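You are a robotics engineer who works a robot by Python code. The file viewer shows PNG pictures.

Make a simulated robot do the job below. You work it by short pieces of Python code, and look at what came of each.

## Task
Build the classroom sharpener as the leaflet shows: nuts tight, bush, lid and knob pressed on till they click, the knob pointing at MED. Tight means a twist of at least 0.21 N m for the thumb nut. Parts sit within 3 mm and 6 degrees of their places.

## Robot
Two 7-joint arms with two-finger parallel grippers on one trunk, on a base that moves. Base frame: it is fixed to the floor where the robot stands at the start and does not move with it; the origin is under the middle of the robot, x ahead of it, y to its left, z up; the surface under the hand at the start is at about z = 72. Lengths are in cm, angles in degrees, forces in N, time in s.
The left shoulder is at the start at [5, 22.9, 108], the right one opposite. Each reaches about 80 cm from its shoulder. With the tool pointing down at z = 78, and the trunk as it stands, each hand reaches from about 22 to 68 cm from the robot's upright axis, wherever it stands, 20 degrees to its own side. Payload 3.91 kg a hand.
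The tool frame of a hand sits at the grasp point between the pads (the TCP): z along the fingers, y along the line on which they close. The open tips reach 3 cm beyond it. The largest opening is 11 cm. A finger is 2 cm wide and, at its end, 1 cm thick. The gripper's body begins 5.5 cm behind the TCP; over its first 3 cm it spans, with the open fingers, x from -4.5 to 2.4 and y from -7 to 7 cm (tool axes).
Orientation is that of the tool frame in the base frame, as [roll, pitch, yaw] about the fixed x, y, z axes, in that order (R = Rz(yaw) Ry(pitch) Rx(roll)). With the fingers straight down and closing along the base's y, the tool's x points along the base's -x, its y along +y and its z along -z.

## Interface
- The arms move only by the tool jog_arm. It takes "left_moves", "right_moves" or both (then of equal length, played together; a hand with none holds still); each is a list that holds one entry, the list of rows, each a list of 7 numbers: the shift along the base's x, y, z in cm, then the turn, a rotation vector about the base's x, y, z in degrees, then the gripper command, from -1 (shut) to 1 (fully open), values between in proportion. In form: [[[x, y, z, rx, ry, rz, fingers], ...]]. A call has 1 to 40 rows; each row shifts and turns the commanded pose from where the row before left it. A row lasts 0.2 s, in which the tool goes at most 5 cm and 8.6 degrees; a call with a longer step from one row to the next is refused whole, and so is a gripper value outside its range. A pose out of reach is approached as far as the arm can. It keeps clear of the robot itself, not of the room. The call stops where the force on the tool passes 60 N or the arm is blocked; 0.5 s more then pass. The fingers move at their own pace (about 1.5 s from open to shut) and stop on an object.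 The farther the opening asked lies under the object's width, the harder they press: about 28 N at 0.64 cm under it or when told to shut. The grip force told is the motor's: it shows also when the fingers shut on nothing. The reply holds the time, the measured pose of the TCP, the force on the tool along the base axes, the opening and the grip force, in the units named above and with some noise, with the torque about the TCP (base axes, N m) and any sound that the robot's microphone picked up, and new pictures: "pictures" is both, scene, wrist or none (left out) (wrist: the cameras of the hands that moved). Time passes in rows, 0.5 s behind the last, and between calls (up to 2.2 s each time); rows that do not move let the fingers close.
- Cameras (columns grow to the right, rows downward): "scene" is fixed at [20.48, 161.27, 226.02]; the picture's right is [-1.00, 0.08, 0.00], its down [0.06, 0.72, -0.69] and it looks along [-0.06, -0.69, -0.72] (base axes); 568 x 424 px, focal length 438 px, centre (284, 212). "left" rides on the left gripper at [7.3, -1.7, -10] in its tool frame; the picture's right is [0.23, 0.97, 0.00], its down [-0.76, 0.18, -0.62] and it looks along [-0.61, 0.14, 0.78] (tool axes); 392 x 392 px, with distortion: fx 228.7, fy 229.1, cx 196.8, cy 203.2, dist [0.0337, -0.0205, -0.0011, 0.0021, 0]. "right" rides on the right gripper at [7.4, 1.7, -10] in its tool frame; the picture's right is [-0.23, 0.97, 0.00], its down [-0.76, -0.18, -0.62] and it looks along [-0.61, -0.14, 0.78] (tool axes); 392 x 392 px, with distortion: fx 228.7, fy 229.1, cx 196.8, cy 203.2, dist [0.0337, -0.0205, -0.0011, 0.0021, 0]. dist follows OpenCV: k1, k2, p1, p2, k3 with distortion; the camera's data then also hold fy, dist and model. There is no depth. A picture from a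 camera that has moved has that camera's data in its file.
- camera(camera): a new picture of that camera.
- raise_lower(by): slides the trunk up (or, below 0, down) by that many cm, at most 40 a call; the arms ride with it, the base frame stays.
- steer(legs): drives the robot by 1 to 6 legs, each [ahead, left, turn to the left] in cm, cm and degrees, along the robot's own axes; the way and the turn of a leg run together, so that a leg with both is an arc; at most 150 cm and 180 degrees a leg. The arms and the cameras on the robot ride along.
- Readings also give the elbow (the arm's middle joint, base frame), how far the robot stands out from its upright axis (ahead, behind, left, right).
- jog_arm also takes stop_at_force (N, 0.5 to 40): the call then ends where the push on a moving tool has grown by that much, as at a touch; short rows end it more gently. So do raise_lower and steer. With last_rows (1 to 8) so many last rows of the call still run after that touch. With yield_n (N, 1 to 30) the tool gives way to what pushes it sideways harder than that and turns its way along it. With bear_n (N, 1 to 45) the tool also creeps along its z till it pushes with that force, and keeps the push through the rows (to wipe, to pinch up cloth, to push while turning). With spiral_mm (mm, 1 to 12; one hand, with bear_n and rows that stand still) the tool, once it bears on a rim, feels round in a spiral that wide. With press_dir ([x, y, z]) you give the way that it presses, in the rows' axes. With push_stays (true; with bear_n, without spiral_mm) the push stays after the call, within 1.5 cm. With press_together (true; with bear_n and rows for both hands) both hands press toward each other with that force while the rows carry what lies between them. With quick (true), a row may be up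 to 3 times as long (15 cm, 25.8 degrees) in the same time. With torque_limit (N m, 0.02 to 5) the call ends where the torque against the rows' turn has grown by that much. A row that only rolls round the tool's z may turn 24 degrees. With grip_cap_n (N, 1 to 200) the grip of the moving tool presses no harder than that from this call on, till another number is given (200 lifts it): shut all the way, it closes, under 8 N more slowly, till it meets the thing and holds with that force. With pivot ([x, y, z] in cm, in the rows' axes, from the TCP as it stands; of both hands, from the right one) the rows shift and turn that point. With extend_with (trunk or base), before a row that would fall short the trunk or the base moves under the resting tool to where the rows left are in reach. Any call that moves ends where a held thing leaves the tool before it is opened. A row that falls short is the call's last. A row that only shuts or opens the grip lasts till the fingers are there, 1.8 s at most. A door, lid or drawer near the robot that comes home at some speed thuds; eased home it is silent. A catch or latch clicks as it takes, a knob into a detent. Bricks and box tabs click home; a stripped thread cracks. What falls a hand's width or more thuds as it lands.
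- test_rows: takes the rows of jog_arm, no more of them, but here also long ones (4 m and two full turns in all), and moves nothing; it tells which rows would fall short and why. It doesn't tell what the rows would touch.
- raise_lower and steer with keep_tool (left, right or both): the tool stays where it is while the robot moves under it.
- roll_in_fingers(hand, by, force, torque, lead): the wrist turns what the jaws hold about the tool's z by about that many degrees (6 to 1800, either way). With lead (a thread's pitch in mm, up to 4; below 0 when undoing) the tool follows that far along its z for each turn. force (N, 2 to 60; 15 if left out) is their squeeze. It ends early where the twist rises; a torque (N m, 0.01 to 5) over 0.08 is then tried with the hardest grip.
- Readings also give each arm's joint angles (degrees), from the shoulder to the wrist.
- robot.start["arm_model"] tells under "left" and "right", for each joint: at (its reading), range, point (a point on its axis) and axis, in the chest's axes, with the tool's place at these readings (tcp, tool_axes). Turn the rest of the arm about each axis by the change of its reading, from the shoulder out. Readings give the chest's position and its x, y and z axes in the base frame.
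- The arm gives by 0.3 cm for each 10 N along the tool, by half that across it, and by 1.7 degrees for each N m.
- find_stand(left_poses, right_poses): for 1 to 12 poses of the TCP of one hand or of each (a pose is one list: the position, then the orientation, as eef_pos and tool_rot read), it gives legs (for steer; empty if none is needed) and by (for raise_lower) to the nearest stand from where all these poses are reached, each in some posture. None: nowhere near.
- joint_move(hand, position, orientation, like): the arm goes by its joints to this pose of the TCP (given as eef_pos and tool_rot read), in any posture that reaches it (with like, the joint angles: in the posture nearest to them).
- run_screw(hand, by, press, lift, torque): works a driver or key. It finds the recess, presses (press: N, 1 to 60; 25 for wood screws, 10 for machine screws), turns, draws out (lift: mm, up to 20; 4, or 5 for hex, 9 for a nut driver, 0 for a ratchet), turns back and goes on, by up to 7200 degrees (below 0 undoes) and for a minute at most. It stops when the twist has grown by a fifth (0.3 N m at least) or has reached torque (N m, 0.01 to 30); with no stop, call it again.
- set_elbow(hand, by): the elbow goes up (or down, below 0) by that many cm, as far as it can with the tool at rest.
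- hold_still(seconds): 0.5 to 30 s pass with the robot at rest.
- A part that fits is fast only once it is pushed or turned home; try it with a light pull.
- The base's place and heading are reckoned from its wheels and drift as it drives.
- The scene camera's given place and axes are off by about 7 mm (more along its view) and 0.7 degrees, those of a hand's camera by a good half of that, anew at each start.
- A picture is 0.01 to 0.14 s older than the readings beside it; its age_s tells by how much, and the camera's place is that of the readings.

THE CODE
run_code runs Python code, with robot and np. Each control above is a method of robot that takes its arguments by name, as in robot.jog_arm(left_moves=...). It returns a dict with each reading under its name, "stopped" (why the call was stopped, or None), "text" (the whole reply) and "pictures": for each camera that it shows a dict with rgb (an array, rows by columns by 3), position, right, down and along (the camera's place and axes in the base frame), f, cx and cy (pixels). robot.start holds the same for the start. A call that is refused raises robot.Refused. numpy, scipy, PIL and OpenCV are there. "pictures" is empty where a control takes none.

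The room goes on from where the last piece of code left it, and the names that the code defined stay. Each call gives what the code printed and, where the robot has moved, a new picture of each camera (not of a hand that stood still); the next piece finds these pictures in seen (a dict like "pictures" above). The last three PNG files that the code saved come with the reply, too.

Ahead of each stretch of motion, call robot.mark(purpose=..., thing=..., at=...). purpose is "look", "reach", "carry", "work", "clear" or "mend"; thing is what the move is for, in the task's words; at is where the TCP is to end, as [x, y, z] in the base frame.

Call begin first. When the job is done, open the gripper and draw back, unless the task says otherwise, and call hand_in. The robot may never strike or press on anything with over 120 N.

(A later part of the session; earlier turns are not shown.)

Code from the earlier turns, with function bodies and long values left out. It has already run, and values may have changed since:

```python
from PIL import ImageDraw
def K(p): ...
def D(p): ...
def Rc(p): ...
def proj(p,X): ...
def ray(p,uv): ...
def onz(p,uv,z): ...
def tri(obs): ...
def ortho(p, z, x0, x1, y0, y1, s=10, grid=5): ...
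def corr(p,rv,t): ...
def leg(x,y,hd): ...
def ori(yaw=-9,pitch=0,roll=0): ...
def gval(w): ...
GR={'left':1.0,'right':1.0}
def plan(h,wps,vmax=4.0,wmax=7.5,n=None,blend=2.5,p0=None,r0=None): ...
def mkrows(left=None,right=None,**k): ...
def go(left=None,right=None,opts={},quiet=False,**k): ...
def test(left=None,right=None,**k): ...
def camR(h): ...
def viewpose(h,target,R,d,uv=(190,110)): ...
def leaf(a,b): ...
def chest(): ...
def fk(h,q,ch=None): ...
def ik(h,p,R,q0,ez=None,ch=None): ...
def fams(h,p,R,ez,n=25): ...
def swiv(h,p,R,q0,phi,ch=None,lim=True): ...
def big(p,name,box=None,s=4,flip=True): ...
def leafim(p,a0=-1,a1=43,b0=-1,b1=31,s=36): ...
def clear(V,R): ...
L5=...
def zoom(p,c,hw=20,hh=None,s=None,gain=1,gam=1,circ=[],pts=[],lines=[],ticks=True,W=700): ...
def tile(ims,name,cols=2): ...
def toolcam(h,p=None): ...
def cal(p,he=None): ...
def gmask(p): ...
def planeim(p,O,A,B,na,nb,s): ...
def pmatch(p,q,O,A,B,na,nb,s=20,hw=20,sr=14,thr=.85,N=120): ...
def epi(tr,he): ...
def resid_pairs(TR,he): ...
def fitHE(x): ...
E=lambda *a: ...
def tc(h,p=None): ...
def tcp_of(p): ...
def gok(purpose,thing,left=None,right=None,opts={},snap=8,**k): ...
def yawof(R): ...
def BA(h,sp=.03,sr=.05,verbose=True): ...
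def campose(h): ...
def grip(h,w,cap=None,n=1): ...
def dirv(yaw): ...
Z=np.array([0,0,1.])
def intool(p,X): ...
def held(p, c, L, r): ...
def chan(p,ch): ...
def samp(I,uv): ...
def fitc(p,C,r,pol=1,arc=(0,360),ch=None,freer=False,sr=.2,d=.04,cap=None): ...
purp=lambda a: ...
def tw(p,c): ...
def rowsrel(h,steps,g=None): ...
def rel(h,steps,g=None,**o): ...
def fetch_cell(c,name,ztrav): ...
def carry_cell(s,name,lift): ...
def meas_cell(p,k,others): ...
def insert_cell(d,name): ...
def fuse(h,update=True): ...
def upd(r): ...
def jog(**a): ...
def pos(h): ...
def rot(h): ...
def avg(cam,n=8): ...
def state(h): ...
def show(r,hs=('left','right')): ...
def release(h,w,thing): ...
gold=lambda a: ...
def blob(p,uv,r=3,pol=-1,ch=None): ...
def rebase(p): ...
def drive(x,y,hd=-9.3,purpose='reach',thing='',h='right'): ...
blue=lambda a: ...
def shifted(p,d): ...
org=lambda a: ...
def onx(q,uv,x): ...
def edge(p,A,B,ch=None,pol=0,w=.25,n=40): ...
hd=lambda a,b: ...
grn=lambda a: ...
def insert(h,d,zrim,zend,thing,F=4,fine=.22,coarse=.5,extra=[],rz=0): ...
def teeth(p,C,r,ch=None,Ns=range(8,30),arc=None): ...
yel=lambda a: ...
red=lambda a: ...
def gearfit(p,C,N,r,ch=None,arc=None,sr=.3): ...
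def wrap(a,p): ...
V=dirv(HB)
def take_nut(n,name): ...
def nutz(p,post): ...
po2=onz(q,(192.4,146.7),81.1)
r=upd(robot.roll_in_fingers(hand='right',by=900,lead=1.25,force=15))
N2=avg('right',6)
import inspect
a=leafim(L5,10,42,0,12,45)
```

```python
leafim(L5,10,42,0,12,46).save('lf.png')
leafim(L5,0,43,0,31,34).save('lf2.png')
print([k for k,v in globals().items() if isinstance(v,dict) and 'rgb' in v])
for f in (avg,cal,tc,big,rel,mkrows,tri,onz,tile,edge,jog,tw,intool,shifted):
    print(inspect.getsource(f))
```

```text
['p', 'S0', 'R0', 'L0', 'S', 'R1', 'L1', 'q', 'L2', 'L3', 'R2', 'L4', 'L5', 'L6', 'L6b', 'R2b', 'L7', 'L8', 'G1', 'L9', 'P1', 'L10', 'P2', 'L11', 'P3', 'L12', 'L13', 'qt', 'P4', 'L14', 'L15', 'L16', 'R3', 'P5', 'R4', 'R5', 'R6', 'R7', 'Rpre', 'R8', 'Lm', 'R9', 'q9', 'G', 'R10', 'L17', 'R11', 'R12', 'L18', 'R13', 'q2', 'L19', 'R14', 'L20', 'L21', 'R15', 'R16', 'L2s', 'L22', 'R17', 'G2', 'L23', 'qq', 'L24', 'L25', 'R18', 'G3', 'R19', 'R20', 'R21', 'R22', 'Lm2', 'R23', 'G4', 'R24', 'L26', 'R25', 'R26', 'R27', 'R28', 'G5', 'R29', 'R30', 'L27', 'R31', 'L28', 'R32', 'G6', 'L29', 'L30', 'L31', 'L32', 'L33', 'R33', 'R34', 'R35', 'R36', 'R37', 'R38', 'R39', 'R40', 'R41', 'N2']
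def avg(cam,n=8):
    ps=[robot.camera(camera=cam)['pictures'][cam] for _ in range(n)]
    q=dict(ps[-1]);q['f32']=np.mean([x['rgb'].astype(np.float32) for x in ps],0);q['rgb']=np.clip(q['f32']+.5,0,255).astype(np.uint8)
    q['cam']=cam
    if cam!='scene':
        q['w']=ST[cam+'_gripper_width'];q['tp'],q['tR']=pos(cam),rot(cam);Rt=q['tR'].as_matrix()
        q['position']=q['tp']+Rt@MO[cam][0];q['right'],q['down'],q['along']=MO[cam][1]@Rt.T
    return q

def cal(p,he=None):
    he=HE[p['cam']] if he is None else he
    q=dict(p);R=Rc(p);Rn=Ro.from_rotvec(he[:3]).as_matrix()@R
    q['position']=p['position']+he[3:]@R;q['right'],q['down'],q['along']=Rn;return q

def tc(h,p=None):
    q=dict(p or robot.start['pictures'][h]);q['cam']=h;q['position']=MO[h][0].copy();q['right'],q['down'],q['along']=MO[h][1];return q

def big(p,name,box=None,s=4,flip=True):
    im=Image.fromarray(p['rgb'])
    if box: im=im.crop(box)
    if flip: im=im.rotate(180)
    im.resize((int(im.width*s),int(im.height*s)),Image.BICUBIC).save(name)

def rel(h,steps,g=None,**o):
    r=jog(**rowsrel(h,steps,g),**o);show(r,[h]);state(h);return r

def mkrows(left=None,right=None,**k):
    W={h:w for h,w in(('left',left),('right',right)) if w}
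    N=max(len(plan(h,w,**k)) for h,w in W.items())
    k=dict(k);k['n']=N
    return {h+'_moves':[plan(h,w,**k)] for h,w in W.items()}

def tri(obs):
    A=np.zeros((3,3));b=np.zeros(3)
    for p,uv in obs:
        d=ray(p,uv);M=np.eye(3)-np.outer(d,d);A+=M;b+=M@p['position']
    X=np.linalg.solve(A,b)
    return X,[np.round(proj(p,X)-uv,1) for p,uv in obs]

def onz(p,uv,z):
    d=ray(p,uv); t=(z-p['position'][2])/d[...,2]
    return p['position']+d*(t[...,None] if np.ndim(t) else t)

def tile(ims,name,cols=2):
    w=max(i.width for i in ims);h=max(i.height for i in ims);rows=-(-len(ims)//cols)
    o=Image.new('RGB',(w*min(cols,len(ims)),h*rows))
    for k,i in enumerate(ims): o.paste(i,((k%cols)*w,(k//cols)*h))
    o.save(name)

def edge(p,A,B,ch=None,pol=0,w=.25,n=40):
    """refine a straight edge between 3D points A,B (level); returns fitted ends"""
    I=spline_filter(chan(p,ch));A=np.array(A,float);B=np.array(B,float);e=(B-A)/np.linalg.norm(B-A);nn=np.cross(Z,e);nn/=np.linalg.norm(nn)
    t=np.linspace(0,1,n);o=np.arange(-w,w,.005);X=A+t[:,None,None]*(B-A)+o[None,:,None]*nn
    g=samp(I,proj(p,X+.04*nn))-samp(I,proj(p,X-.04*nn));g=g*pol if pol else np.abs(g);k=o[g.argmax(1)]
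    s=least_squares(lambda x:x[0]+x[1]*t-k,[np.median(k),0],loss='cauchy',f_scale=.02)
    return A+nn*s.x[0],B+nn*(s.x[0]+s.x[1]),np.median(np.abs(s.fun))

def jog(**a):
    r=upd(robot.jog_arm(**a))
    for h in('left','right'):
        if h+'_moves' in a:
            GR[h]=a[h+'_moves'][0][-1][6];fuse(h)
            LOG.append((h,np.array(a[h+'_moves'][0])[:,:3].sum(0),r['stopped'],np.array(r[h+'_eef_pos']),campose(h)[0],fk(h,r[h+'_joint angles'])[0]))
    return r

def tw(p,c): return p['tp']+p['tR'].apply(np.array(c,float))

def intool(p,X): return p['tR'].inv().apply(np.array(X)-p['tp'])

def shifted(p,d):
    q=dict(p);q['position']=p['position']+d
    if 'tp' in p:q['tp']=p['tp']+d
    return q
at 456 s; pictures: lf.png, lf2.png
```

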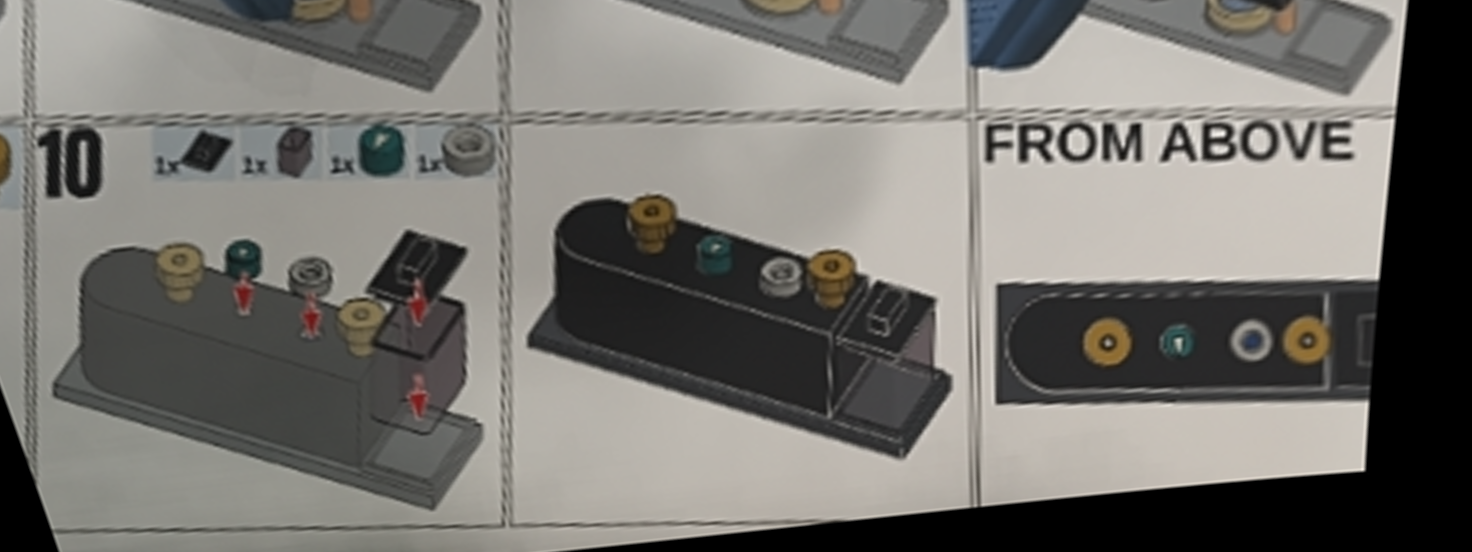

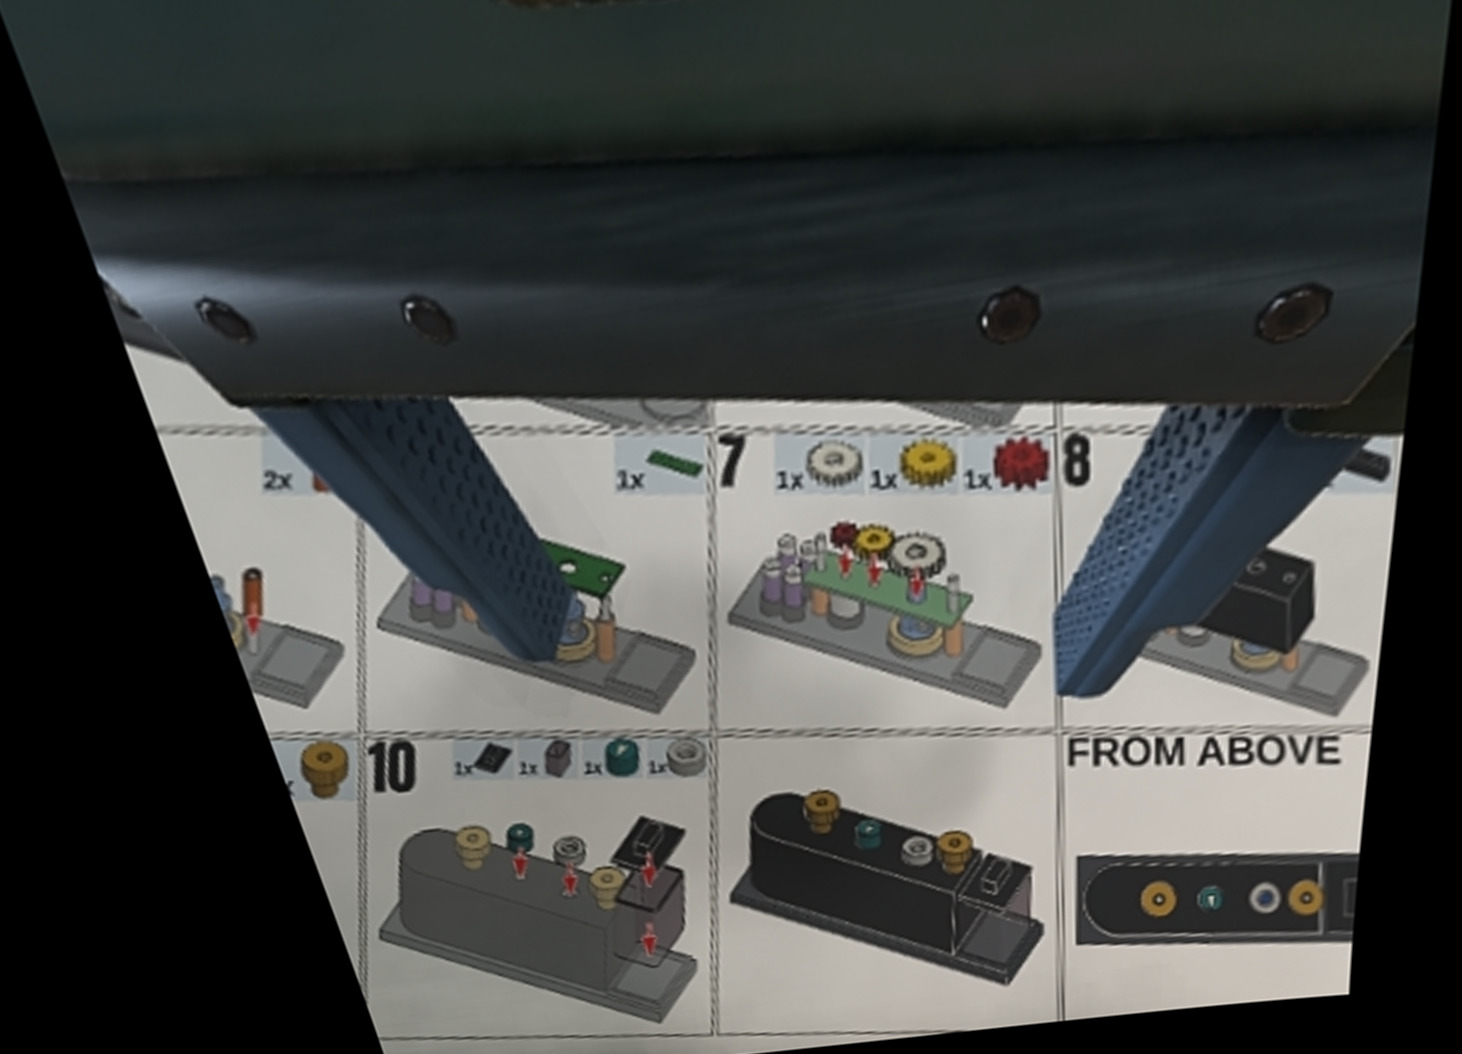

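```python
ims=[leafim(L5,19.3,21.3,7.6,9.6,180),leafim(L5,15.7,17.7,5,7,180),leafim(L5,26,28,5,7,180),leafim(L5,36.2,38.2,3.6,5.6,180),
leafim(L5,17.3,19.3,7.6,9.6,180),leafim(L5,13.4,15.4,7.6,9.6,180),leafim(L5,17.6,20.6,4,7,120),leafim(L5,34.6,36.6,3.6,5.6,180)]
tile(ims,'lf.png',cols=4)
PICS={k:v for k,v in list(globals().items()) if isinstance(v,dict) and 'rgb' in v and v.get('cam') in('left','right') and k not in('p','q','qt','qq','q2','q9')}
def views(X,n=12,minv=-1):
    o=[]
    for k,p in PICS.items():
        q=cal(p);d=np.array(X)-q['position']
        if d@q['along']<=0: continue
        uv=proj(q,np.array(X,float))
        if 10<uv[0]<382 and 10<uv[1]<(300-uv[0]*.2 if p['cam']=='right' else 220+uv[0]*.2): o.append((np.linalg.norm(d),k,uv,np.degrees(np.arcsin(-d[2]/np.linalg.norm(d)))))
    return sorted(o,key=lambda a:a[0])[:n]
vs=views([60.3,30,73],16)
for v in vs: print(v)
def lab(im,t):
    ImageDraw.Draw(im).text((30,30),t,fill=(255,255,255));return im
tile([lab(zoom(PICS[k],uv,hw=229*3/d,W=360,ticks=False),k) for d,k,uv,e in vs],'b.png',cols=4)
```

```text
(np.float64(19.620390302631773), 'R6', array([330.08342844, 194.23662417]), np.float64(44.98984860680327))
(np.float64(19.628898563598337), 'R5', array([329.35870105, 193.62582198]), np.float64(45.11372552430805))
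(np.float64(19.913874891565136), 'R16', array([320.15145336, 140.94274354]), np.float64(55.072501821409645))
(np.float64(20.332073993750484), 'R4', array([322.1454375, 189.5068515]), np.float64(46.62519636647319))
(np.float64(22.917735740901904), 'R20', array([307.42915758, 165.60318807]), np.float64(52.83728776069266))
(np.float64(23.458282897237666), 'R12', array([298.41400807, 181.42749629]), np.float64(50.491510660204305))
(np.float64(24.58771946839572), 'R19', array([298.67616829, 154.72816492]), np.float64(55.9346985330206))
(np.float64(24.803924864634734), 'R11', array([291.73970556, 171.41911127]), np.float64(53.16517366919164))
(np.float64(24.89031630226672), 'N2', array([284.21798443, 150.64183157]), np.float64(57.70658067591601))
(np.float64(25.237654782140268), 'R26', array([303.24761007, 204.00934913]), np.float64(45.52868304358696))
(np.float64(26.79997061094334), 'R25', array([298.8730396 , 191.58833996]), np.float64(48.377624209344006))
(np.float64(26.94761101661543), 'R30', array([300.45507854, 223.5493947 ]), np.float64(42.18772064395611))
(np.float64(27.2615850364129), 'R7', array([287.27517128, 140.77007675]), np.float64(59.422419854750856))
(np.float64(27.326840492847793), 'R41', array([196.41753376, 201.16022421]), np.float64(52.60464124751485))
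(np.float64(28.384169936531855), 'R15', array([282.84415057, 104.14315735]), np.float64(66.32034174343819))
(np.float64(28.51538474519622), 'R29', array([292.49206817, 211.17577002]), np.float64(45.43244354006989))
at 456 s; pictures: lf.png, b.png
```

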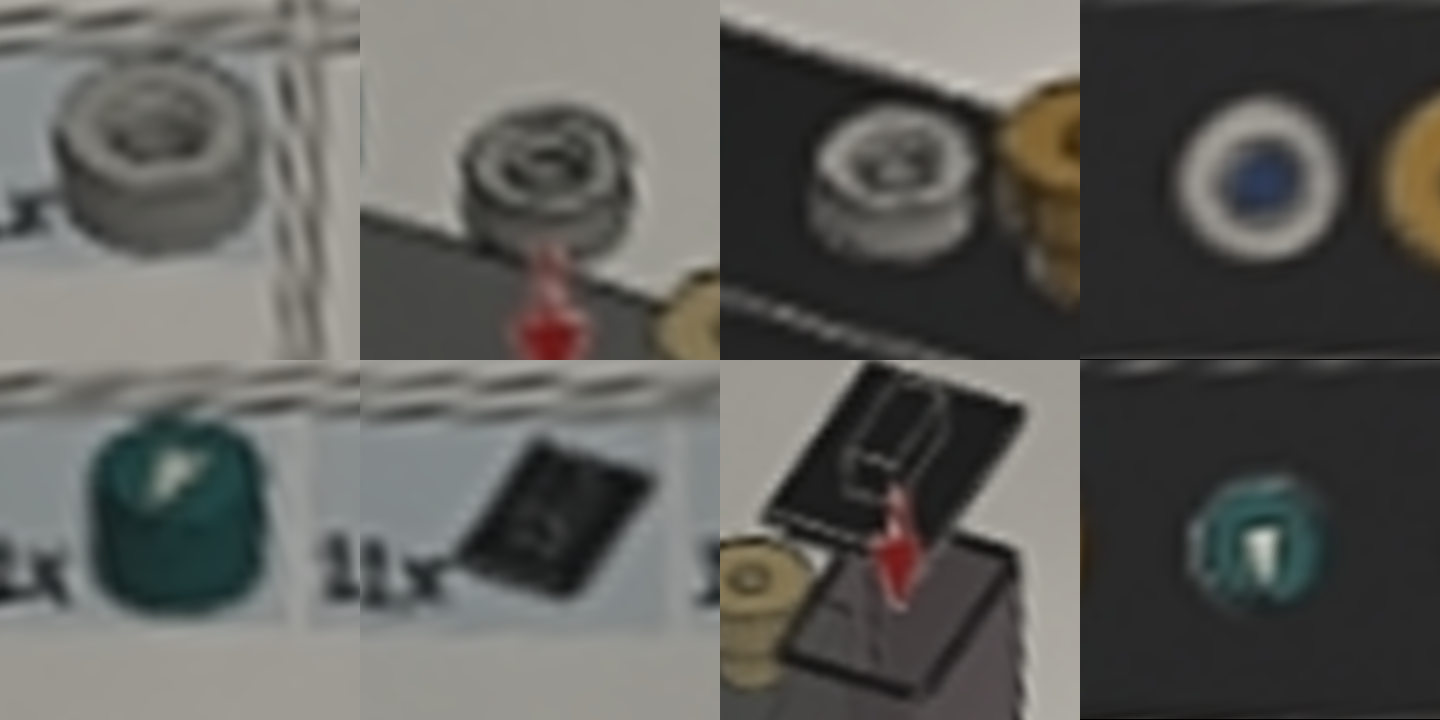

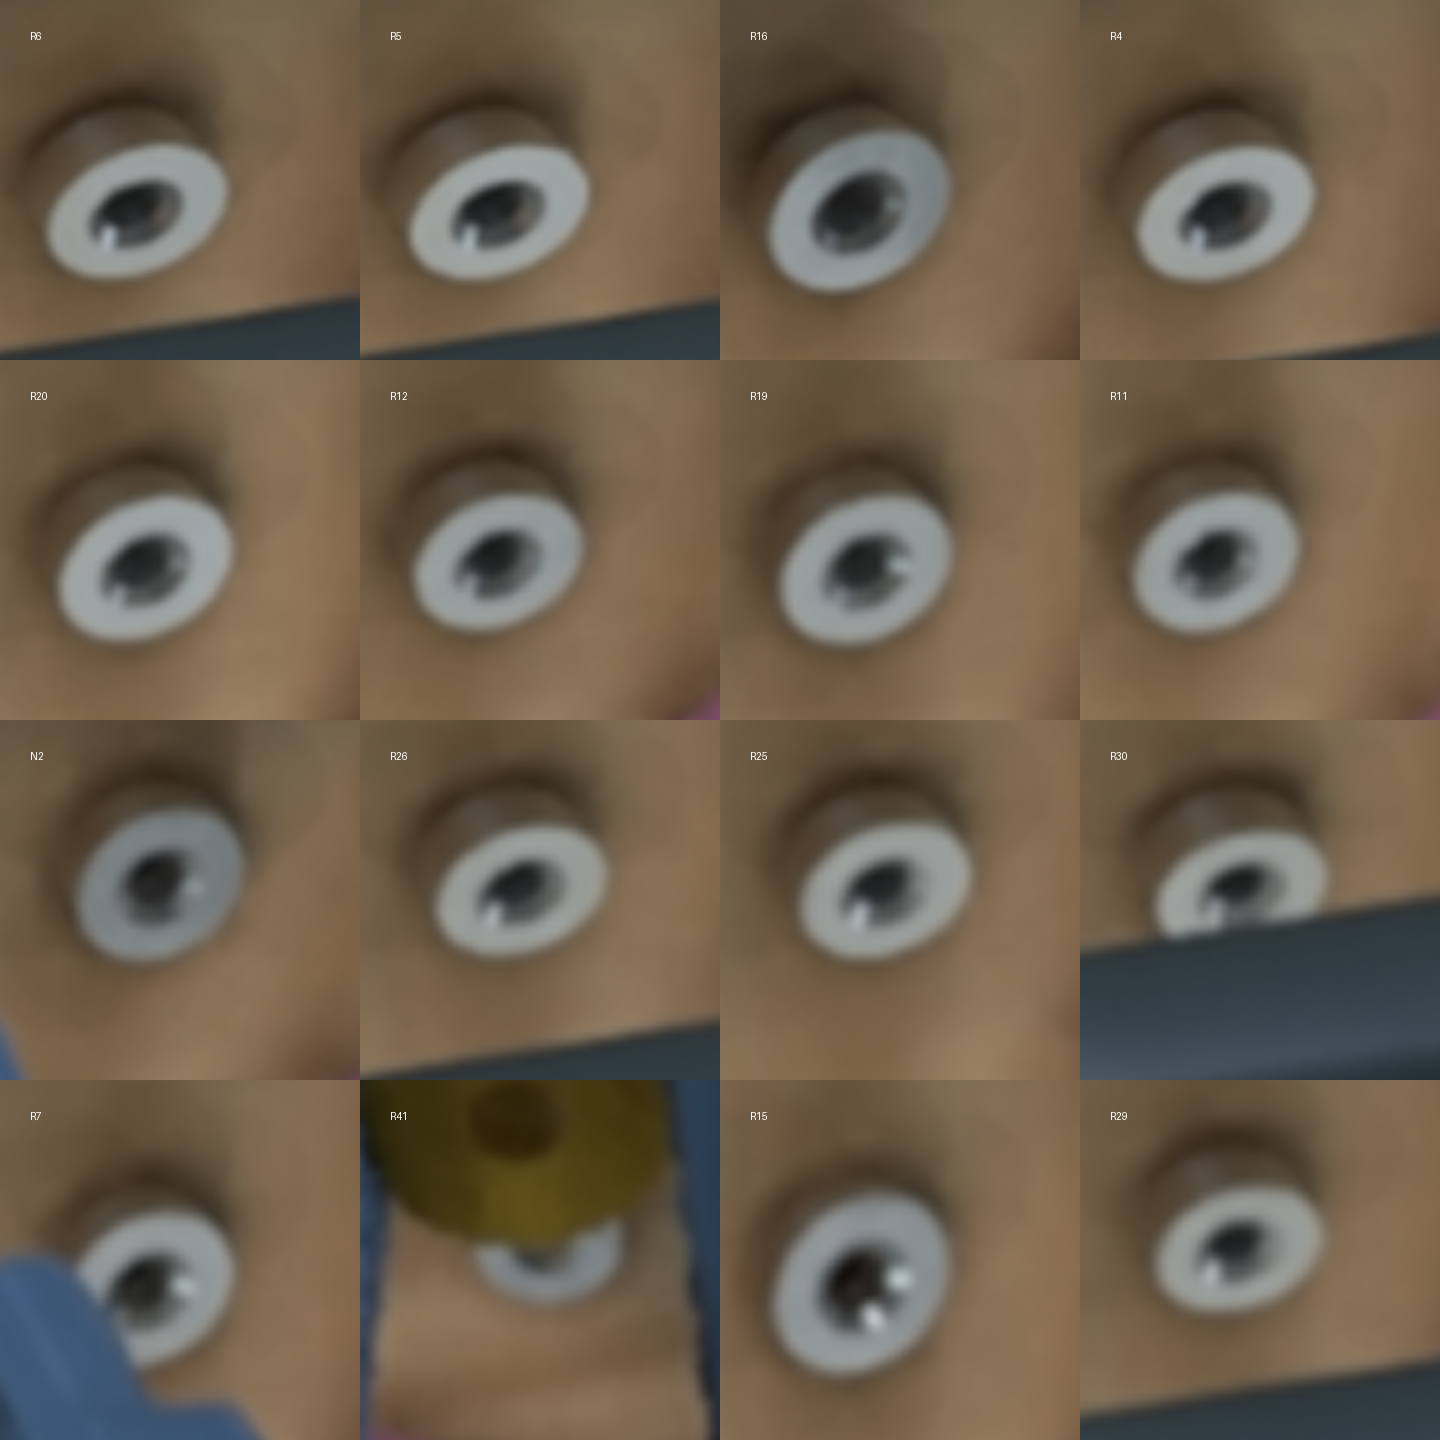

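```python
qN=cal(N2)
H0=np.r_[po2[:2],79.8]+3.27*V
vs=[v for v in views(H0,60) if v[1] in ('N2','R33','R34','R35','R36','R37','R38','R39','R40','R41','L29','L30','L31','L32','L33','L28')]
for v in vs: print(v)
tile([lab(zoom(PICS[k],uv,hw=229*2.2/d,W=360,ticks=False,gain=2.2,gam=.8),k) for d,k,uv,e in vs[:12]],'b.png',cols=4)
for k in ['N2','R6','R16','R20','R26','R15']:
    q=cal(PICS[k])
    for z in (72.9,73.2):
        c0=onz(q,proj(q,np.array([60.15,30,73.])),z)
        c,rr=fitc(q,c0,1.2,-1,ch=lambda a:a[...,2],freer=True,sr=.5);print(k,z,c.round(2),round(rr,3))
```

```text
(np.float64(11.35160833376849), 'L32', array([215.97455886, 125.93861041]), np.float64(69.02525149457648))
(np.float64(13.223777547075851), 'L31', array([213.69803201, 111.76852465]), np.float64(72.2288316316383))
(np.float64(14.884024561874151), 'N2', array([197.92505461, 112.60516763]), np.float64(73.08841642293837))
(np.float64(16.62741205733503), 'R41', array([240.12149643, 147.51027831]), np.float64(63.730633641015494))
(np.float64(17.40336552343432), 'L30', array([207.34465799,  89.46955998]), np.float64(76.99108854747297))
(np.float64(19.0108597313983), 'R38', array([ 78.27736517, 180.72331039]), np.float64(49.166141375389174))
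(np.float64(19.66121214274102), 'R40', array([232.07497036, 131.49106071]), np.float64(67.8505475536648))
(np.float64(21.882822553704397), 'R36', array([215.73172869, 238.26237428]), np.float64(43.23065329694002))
(np.float64(22.527697230258642), 'L29', array([316.21461701, 109.66471109]), np.float64(60.059960633246526))
(np.float64(24.309529363999754), 'R35', array([213.48086325, 214.68561679]), np.float64(49.02939712354441))
N2 72.9 [60.01 30.23 72.9 ] 1.211
N2 73.2 [59.92 30.39 73.2 ] 1.194
R6 72.9 [59.67 29.56 72.9 ] 1.223
R6 73.2 [59.6  29.86 73.2 ] 1.197
R16 72.9 [59.71 29.69 72.9 ] 1.223
R16 73.2 [59.64 29.89 73.2 ] 1.2
R20 72.9 [59.74 29.66 72.9 ] 1.225
R20 73.2 [59.69 29.88 73.2 ] 1.205
R26 72.9 [60.09 30.19 72.9 ] 1.216
R26 73.2 [60.06 30.48 73.2 ] 1.196
R15 72.9 [59.73 29.87 72.9 ] 1.225
R15 73.2 [59.68 29.99 73.2 ] 1.211
at 456 s; pictures: b.png
```

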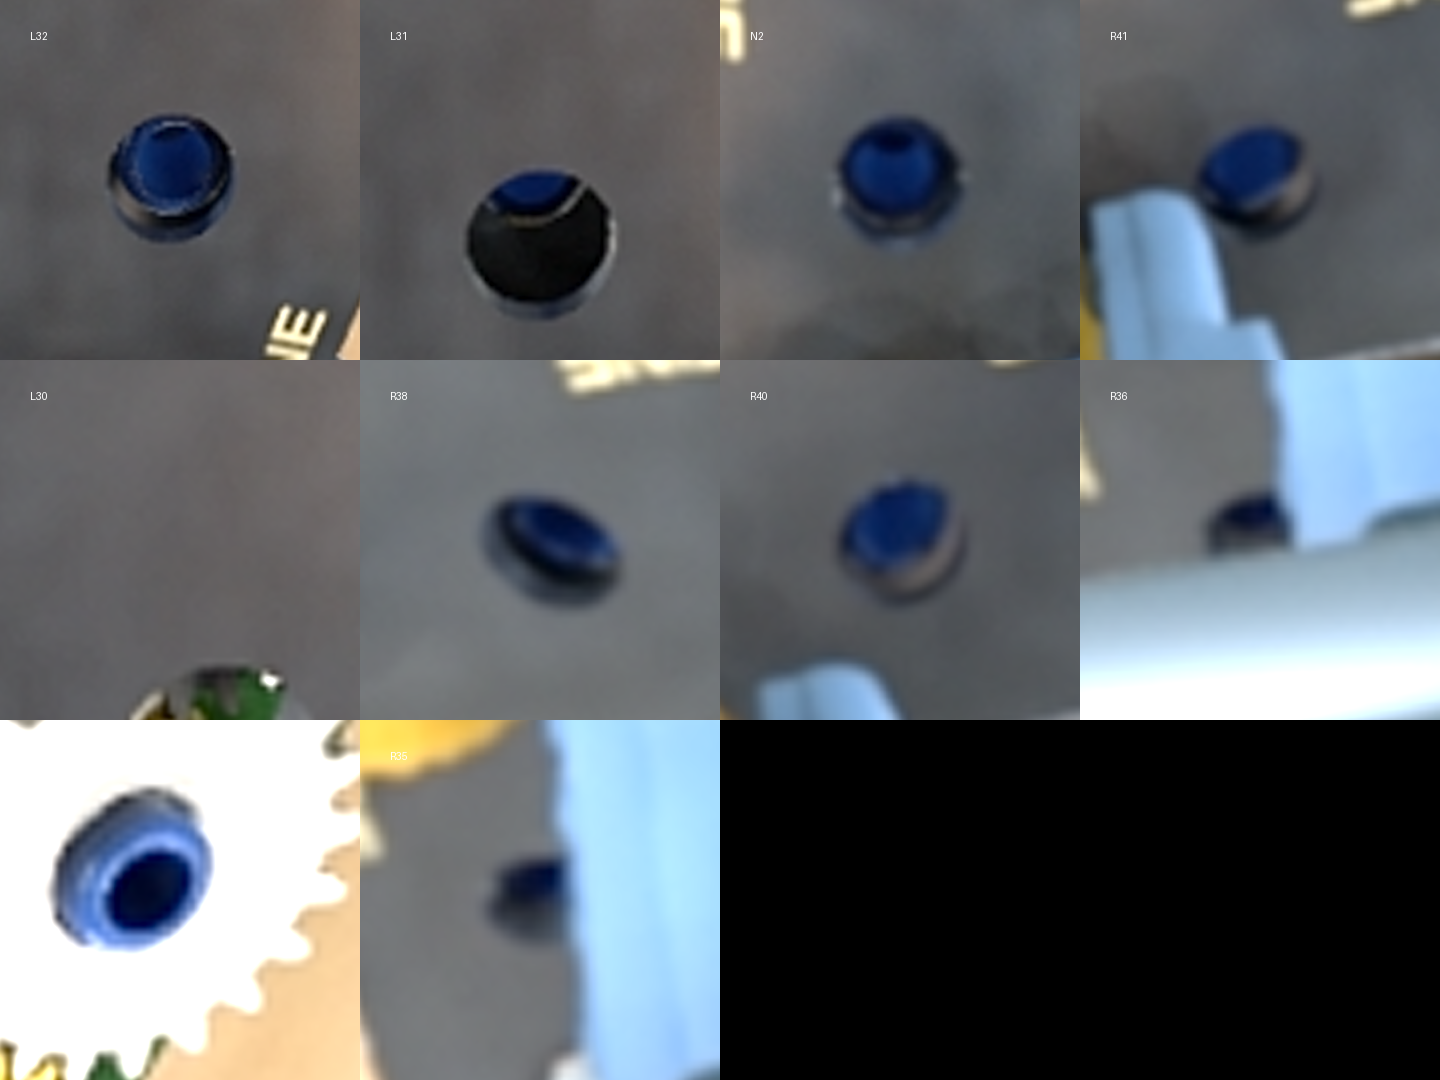

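```python
ims=[]
for k in ['R6','R26','R30','N2']:
    q=cal(PICS[k]);z=73.2
    c0=onz(q,proj(q,np.array([60.15,30,73.])),z)
    c=fitc(q,c0,1.2,-1,ch=lambda a:a[...,2],sr=.5,arc=(0,360) if k!='R30' else (0,200));d=np.linalg.norm(c-q['position'])
    ims.append(lab(zoom(q,proj(q,c-Z*.6),hw=229*2.6/d,W=700,ticks=False,gain=1.8,circ=[(c,1.2,(0,255,0)),(c-Z*1.0,1.2,(255,0,0)),(c-Z*1.3,1.2,(0,0,255))]),k))
tile(ims,'b.png')
vs=views([60.1,30.3,73],70)
print([(k,round(d),round(e)) for d,k,uv,e in vs])
vs=sorted([v for v in vs if v[0]<45],key=lambda v:v[3])[:12]
tile([lab(zoom(PICS[k],uv,hw=229*3/d,W=360,ticks=False,gain=1.5),k+' %d'%e) for d,k,uv,e in vs],'b2.png',cols=4)
```

```text
[('R6', 19, 46), ('R5', 19, 46), ('R16', 20, 56), ('R4', 20, 47), ('R20', 23, 54), ('R12', 23, 51), ('R19', 24, 57), ('R11', 25, 54), ('N2', 25, 58), ('R26', 25, 46), ('R25', 27, 49), ('R30', 27, 43), ('R7', 27, 60), ('R41', 27, 53), ('R15', 28, 67), ('R29', 28, 46), ('R24', 29, 54), ('Lm', 30, 55), ('R40', 30, 57), ('R38', 30, 44), ('R36', 31, 45), ('R10', 31, 62), ('R31', 32, 56), ('L6b', 33, 47), ('L6', 33, 47), ('R35', 33, 49), ('Lm2', 36, 44), ('R1', 43, 83), ('L2', 44, 55), ('L2s', 44, 55), ('L0', 63, 41)]
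at 456 s; pictures: b.png, b2.png
```

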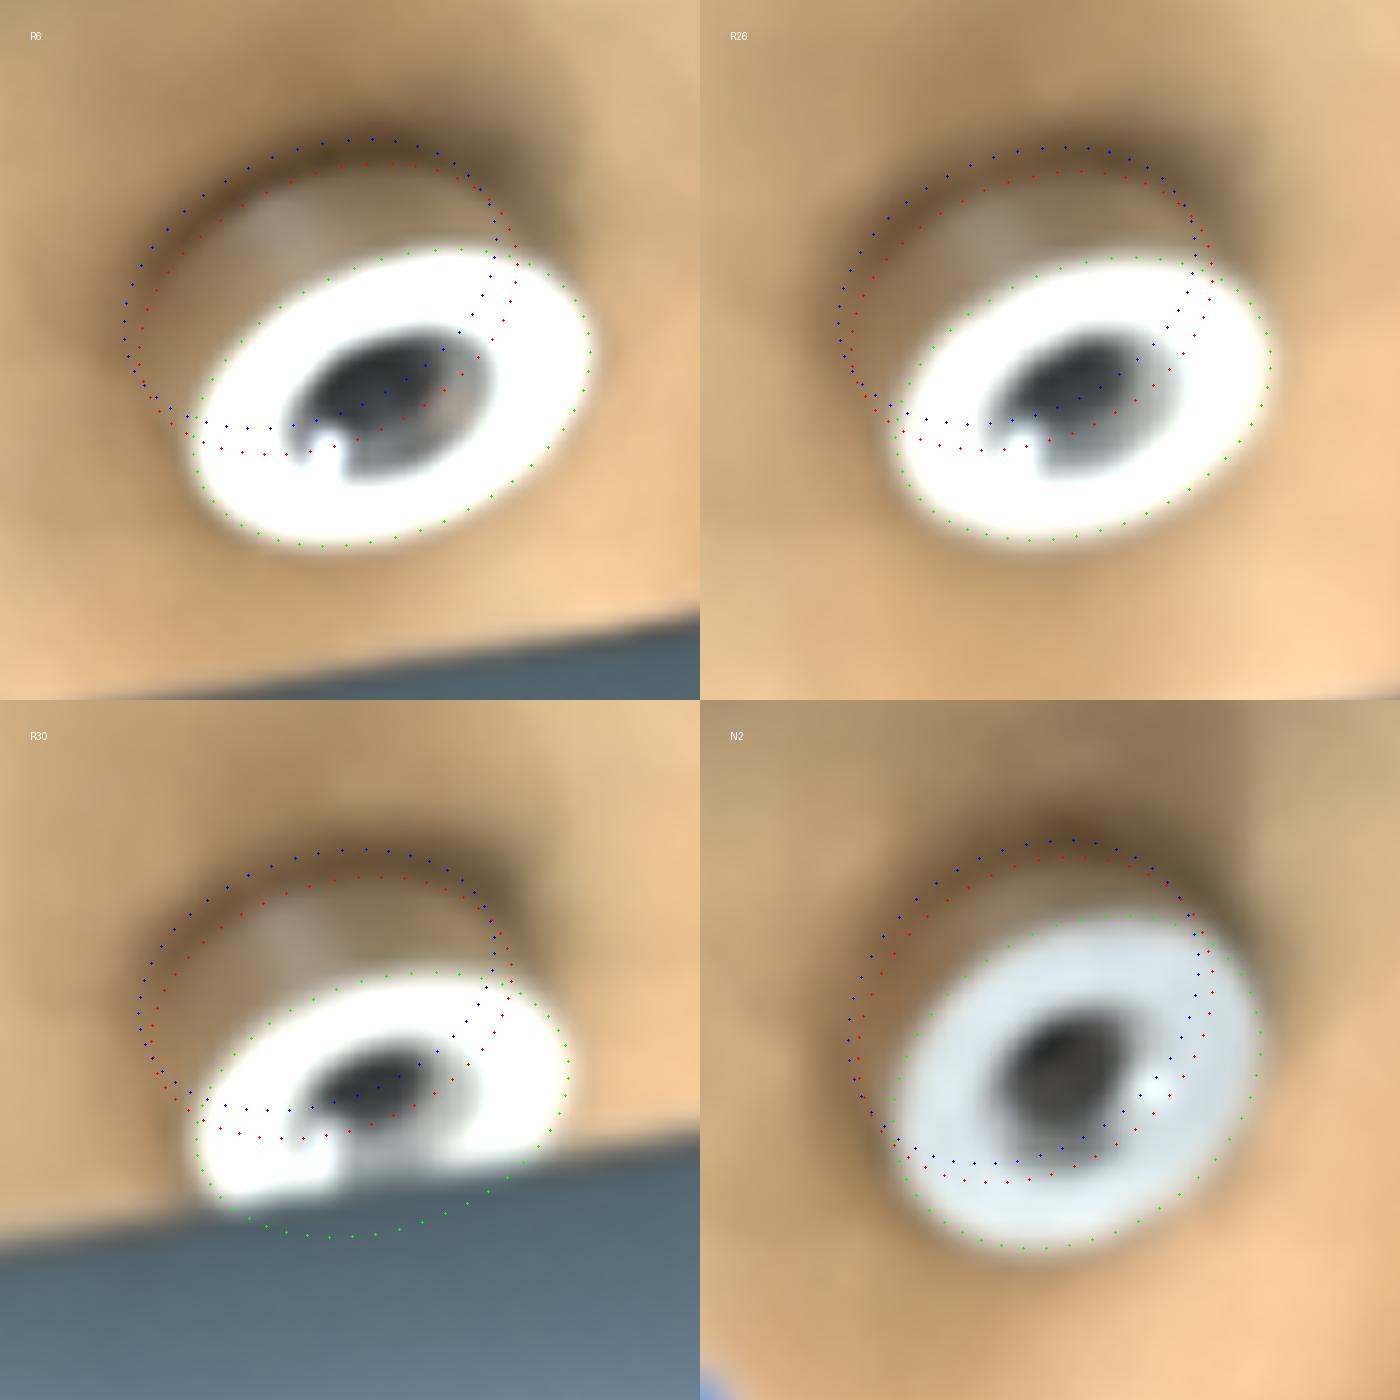

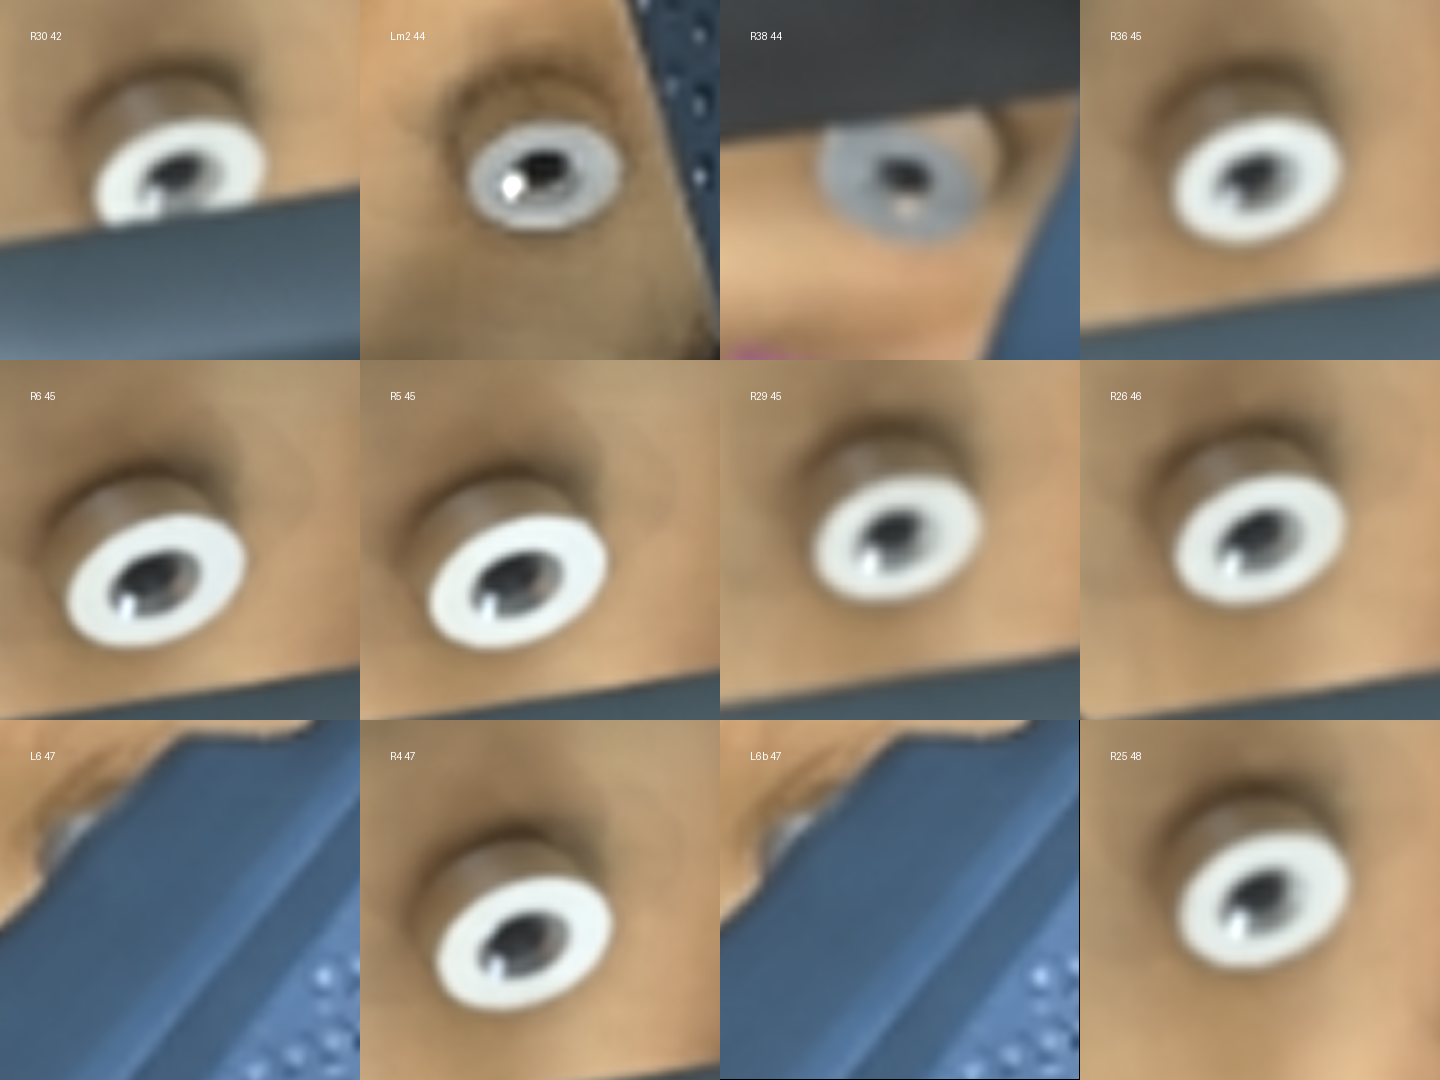

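```python
Bu=np.array([59.92,30.39,73.2]);Rb=ori(-78);p0=pos('right');g=gval(4.2)
R42=gok('reach','bush',right=[(np.r_[p0[:2],87.3],rot('right'),g),(np.r_[Bu[:2],87.3],Rb,g),(np.r_[Bu[:2],78.0],Rb,g),(np.r_[Bu[:2],75.45],Rb,g)],vmax=3,blend=1.3)
q=cal(R42);bl=lambda a:a[...,2]
c=fitc(q,Bu,1.2,-1,ch=bl,sr=.4);print(c,intool(R42,c))
c2,rr=fitc(q,Bu,1.2,-1,ch=bl,sr=.4,freer=True);print(c2,rr)
tile([zoom(q,proj(q,c-Z*.5),hw=45,gain=1.5,circ=[(c,1.2,(0,255,0)),(c-Z*1.0,1.2,(255,0,0)),(c-Z*1.3,1.2,(0,0,255))])],'b.png')
```

```text
t=458.1 stopped=None
 right: p=[60.0, 30.43, 75.54] F=[1.4, -1.0, 0.1] T=[-0.01, -0.01, 0.01] w=4.21 g=0.1 q=[75.3, 15.0, -94.9, 90.0, -104.4, 81.5, -34.4]
 cam-tcp right [59.92 30.38 75.5 ] tilt [ 0.02 -0.05] yaw -78.07 | aim [59.92 30.39 75.45]
[60.02653847 30.27789116 73.2       ] [-0.11665501  0.07918457  2.29558498]
[60.0263713  30.27729474 73.2       ] 1.1968738078647119
at 458 s; pictures: scene, right, b.png
```

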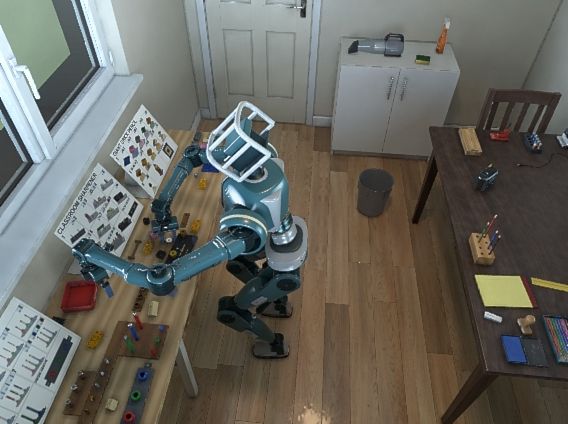

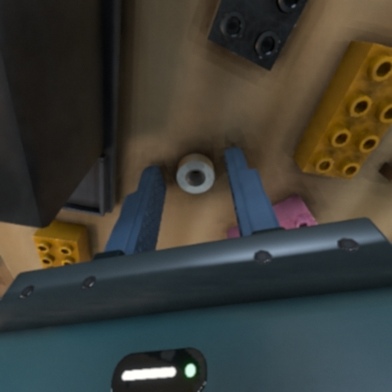

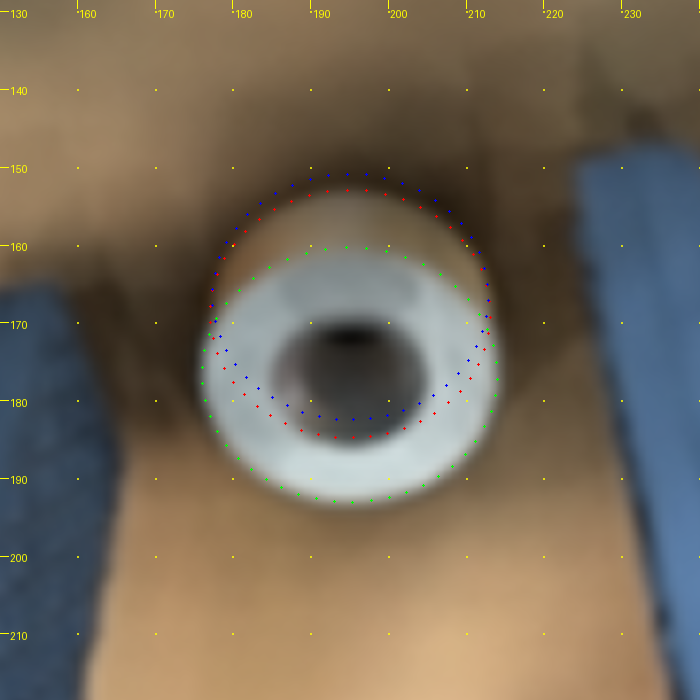

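```python
robot.mark(purpose='reach',thing='bush',at=pos('right').tolist())
grip('right',0,cap=40);G7=avg('right',6)
cb=fitc(cal(tc('right',G7)),[-.1,0,2.3],1.2,-1,ch=bl,arc=[(-50,50),(130,230)],sr=.2);print('bush in tool',cb)
Hh=fitc(qN,H0,.72,1,sr=.4);print('hole from N2',Hh,H0)
p0=pos('right');T=Hh[:2]-Rb.apply(cb)[:2]
R43=gok('carry','bush',right=[(np.r_[p0[:2],87.4],Rb,-1),(np.r_[T,87.4],Rb,-1)],vmax=3,blend=2.0)
q=cal(R43);cb=fitc(cal(tc('right',R43)),[-.1,0,2.3],1.2,-1,ch=bl,arc=[(-50,50),(130,230)],sr=.2);cw=tw(R43,cb)
hh=fitc(q,Hh,.72,1,sr=.3);print(cb,cw,hh,hh-cw)
tile([zoom(q,proj(q,(cw+hh)/2),hw=45,gain=2,circ=[(cw,1.2,(0,255,0)),(cw-Z*1.0,1.2,(255,0,0)),(hh,.72,(255,255,0))])],'b.png')
```

```text
t=458.8 stopped=None
 right: p=[59.98, 30.43, 75.51] F=[0.1, -0.3, -0.2] T=[-0.01, -0.06, 0.01] w=2.28 g=28.1 q=[75.2, 15.0, -94.9, 90.1, -104.5, 81.5, -34.4] meanF=[-0.21, -0.01, 0.45]
bush in tool [-0.12613541 -0.01175848  2.3       ]
hole from N2 [52.98018789 37.24186019 79.8       ] [52.99567449 37.29750425 79.8       ]
t=461.2 stopped=None
 right: p=[53.04, 37.39, 87.56] F=[-1.8, -0.1, -0.8] T=[-0.03, 0.01, 0.0] w=2.28 g=27.6 q=[85.4, 7.2, -87.3, 102.7, -94.0, 93.2, -15.8]
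 cam-tcp right [53.02 37.41 87.51] tilt [-0.   -0.14] yaw -78.1 | aim [52.97 37.37 87.4 ]
[-0.08955167 -0.05001607  2.3       ] [52.99209237 37.31077438 85.20582455] [53.03624612 37.21189245 79.8       ] [ 0.04415375 -0.09888193 -5.40582455]
at 461 s; pictures: scene, right, b.png
```

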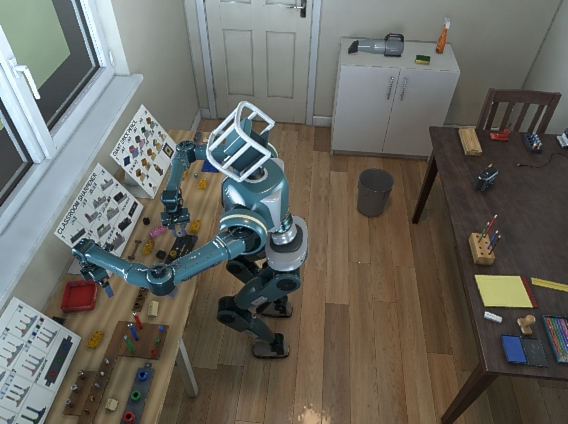

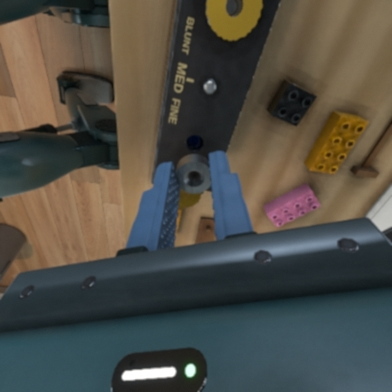

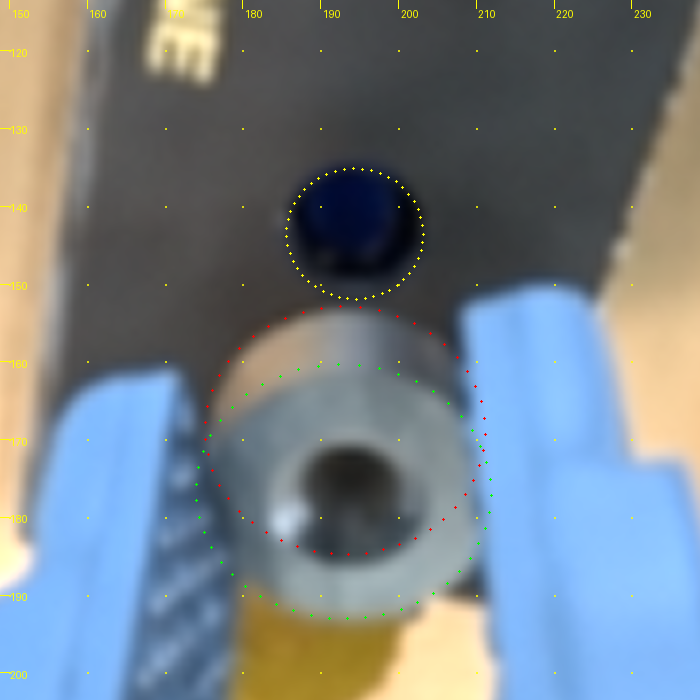

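```python
r=insert('right',np.array([0.0,-0.06,0]),83.4,83.1,'bush',F=4,coarse=.5);print(r['text'])
R44=avg('right',6);q=cal(R44);cw=tw(R44,[-.12,-.02,2.3])
tile([zoom(q,proj(q,cw-Z*.5),hw=45,gain=2,circ=[(cw,1.2,(0,255,0)),(cw-Z*1.0,1.2,(255,0,0))])],'b.png');print(cw)
```

```text
t=464.1 stopped=stopped in row 12 (right hand): the force on the tool changed by as much as was asked; the commanded pose now lies on the row's line, as far along as the tool got
 right: p=[53.02, 37.45, 83.25] F=[0.5, 0.6, 0.0] T=[0.03, 0.01, 0.0] w=2.28 g=27.7 q=[81.6, 7.3, -91.3, 101.9, -98.7, 89.4, -16.4]
 heard: snap
 tcp right [53.04 37.42 83.2 ] tilt [ 0.01 -0.01] yaw -78.05
clock: 464.1
left_eef_pos: [78.95, 63.07, 90.09]
left_tool_rot: [-179.9, -0.4, -139.8]
left_contact_force: [-0.9, -0.1, -0.2]
left_torque: [-0.02, -0.01, 0.02]
left_gripper_width: 10.87
left_gripper_force: 0.0
left_joint angles: [90.7, 46.0, -88.3, 67.3, -90.1, 92.3, -109.4]
left_elbow: [52.22, 76.63, 107.69]
right_eef_pos: [53.02, 37.45, 83.25]
right_tool_rot: [180.0, 0.0, 102.0]
right_contact_force: [0.5, 0.6, 0.0]
right_torque: [0.03, 0.01, 0.0]
right_gripper_width: 2.28
right_gripper_force: 27.7
right_joint angles: [81.6, 7.3, -91.3, 101.9, -98.7, 89.4, -16.4]
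right_elbow: [48.63, 7.73, 102.98]
right joints allow a turn about the tool's z of: [190.0, -150.0]
trunk travel left (down, up): [-29.4, 20.9]
robot x, y, heading: [17.8, 37.7, -9.4]
stands out: [62.6, 29.5, 49.7, 29.7]
chest position: [17.5, 37.86, 107.25]
chest axes: [[0.9871, -0.16, 0.0], [0.16, 0.9871, 0.0], [0.0, 0.0, 1.0]]
heard: snap
stopped in row 12 (right hand): the force on the tool changed by as much as was asked; the commanded pose now lies on the row's line, as far along as the tool got
[53.04638406 37.29989264 80.89714287]
at 464 s; pictures: scene, right, b.png
```

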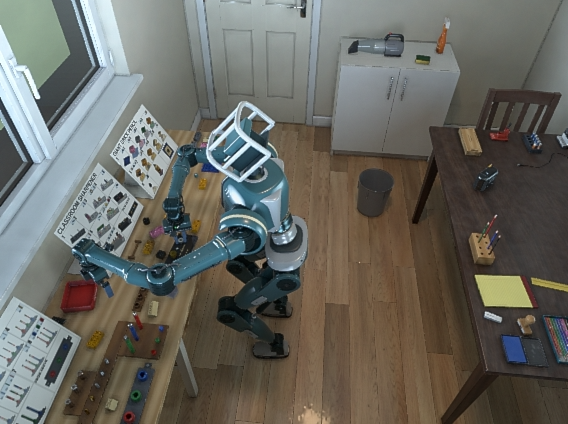

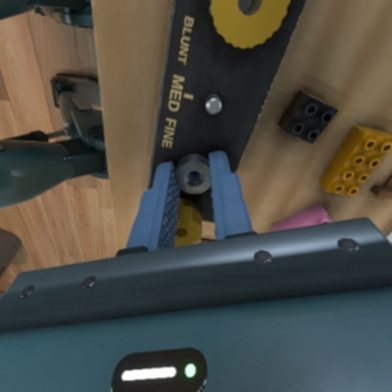

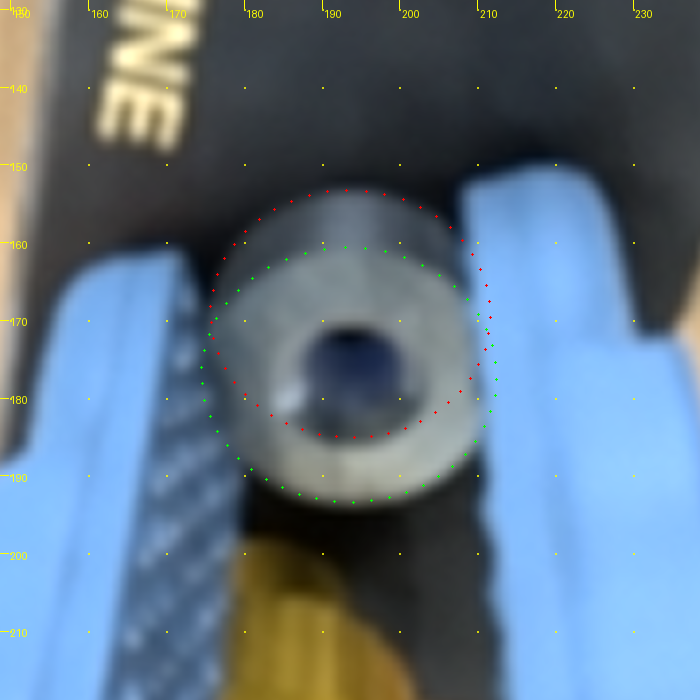

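```python
robot.mark(purpose='work',thing='bush',at=(pos('right')-Z*.1).tolist())
r=rel('right',[-Z*.12]*4+[Z*0]*2,stop_at_force=12)
print(tw(avg('right',1),[-.12,-.02,2.3]))
```

```text
t=465.6 stopped=None
 right: p=[53.02, 37.45, 83.25] F=[-0.4, 1.0, 9.5] T=[-0.02, 0.06, 0.0] w=2.28 g=28.0 q=[81.5, 7.4, -91.3, 102.0, -98.8, 89.3, -16.5] meanF=[-0.54, 1.34, 8.7]
 tcp right [53.09 37.42 83.2 ] tilt [0.14 0.08] yaw -77.98
[53.09876493 37.29664735 80.89742032]
at 466 s; pictures: scene
```

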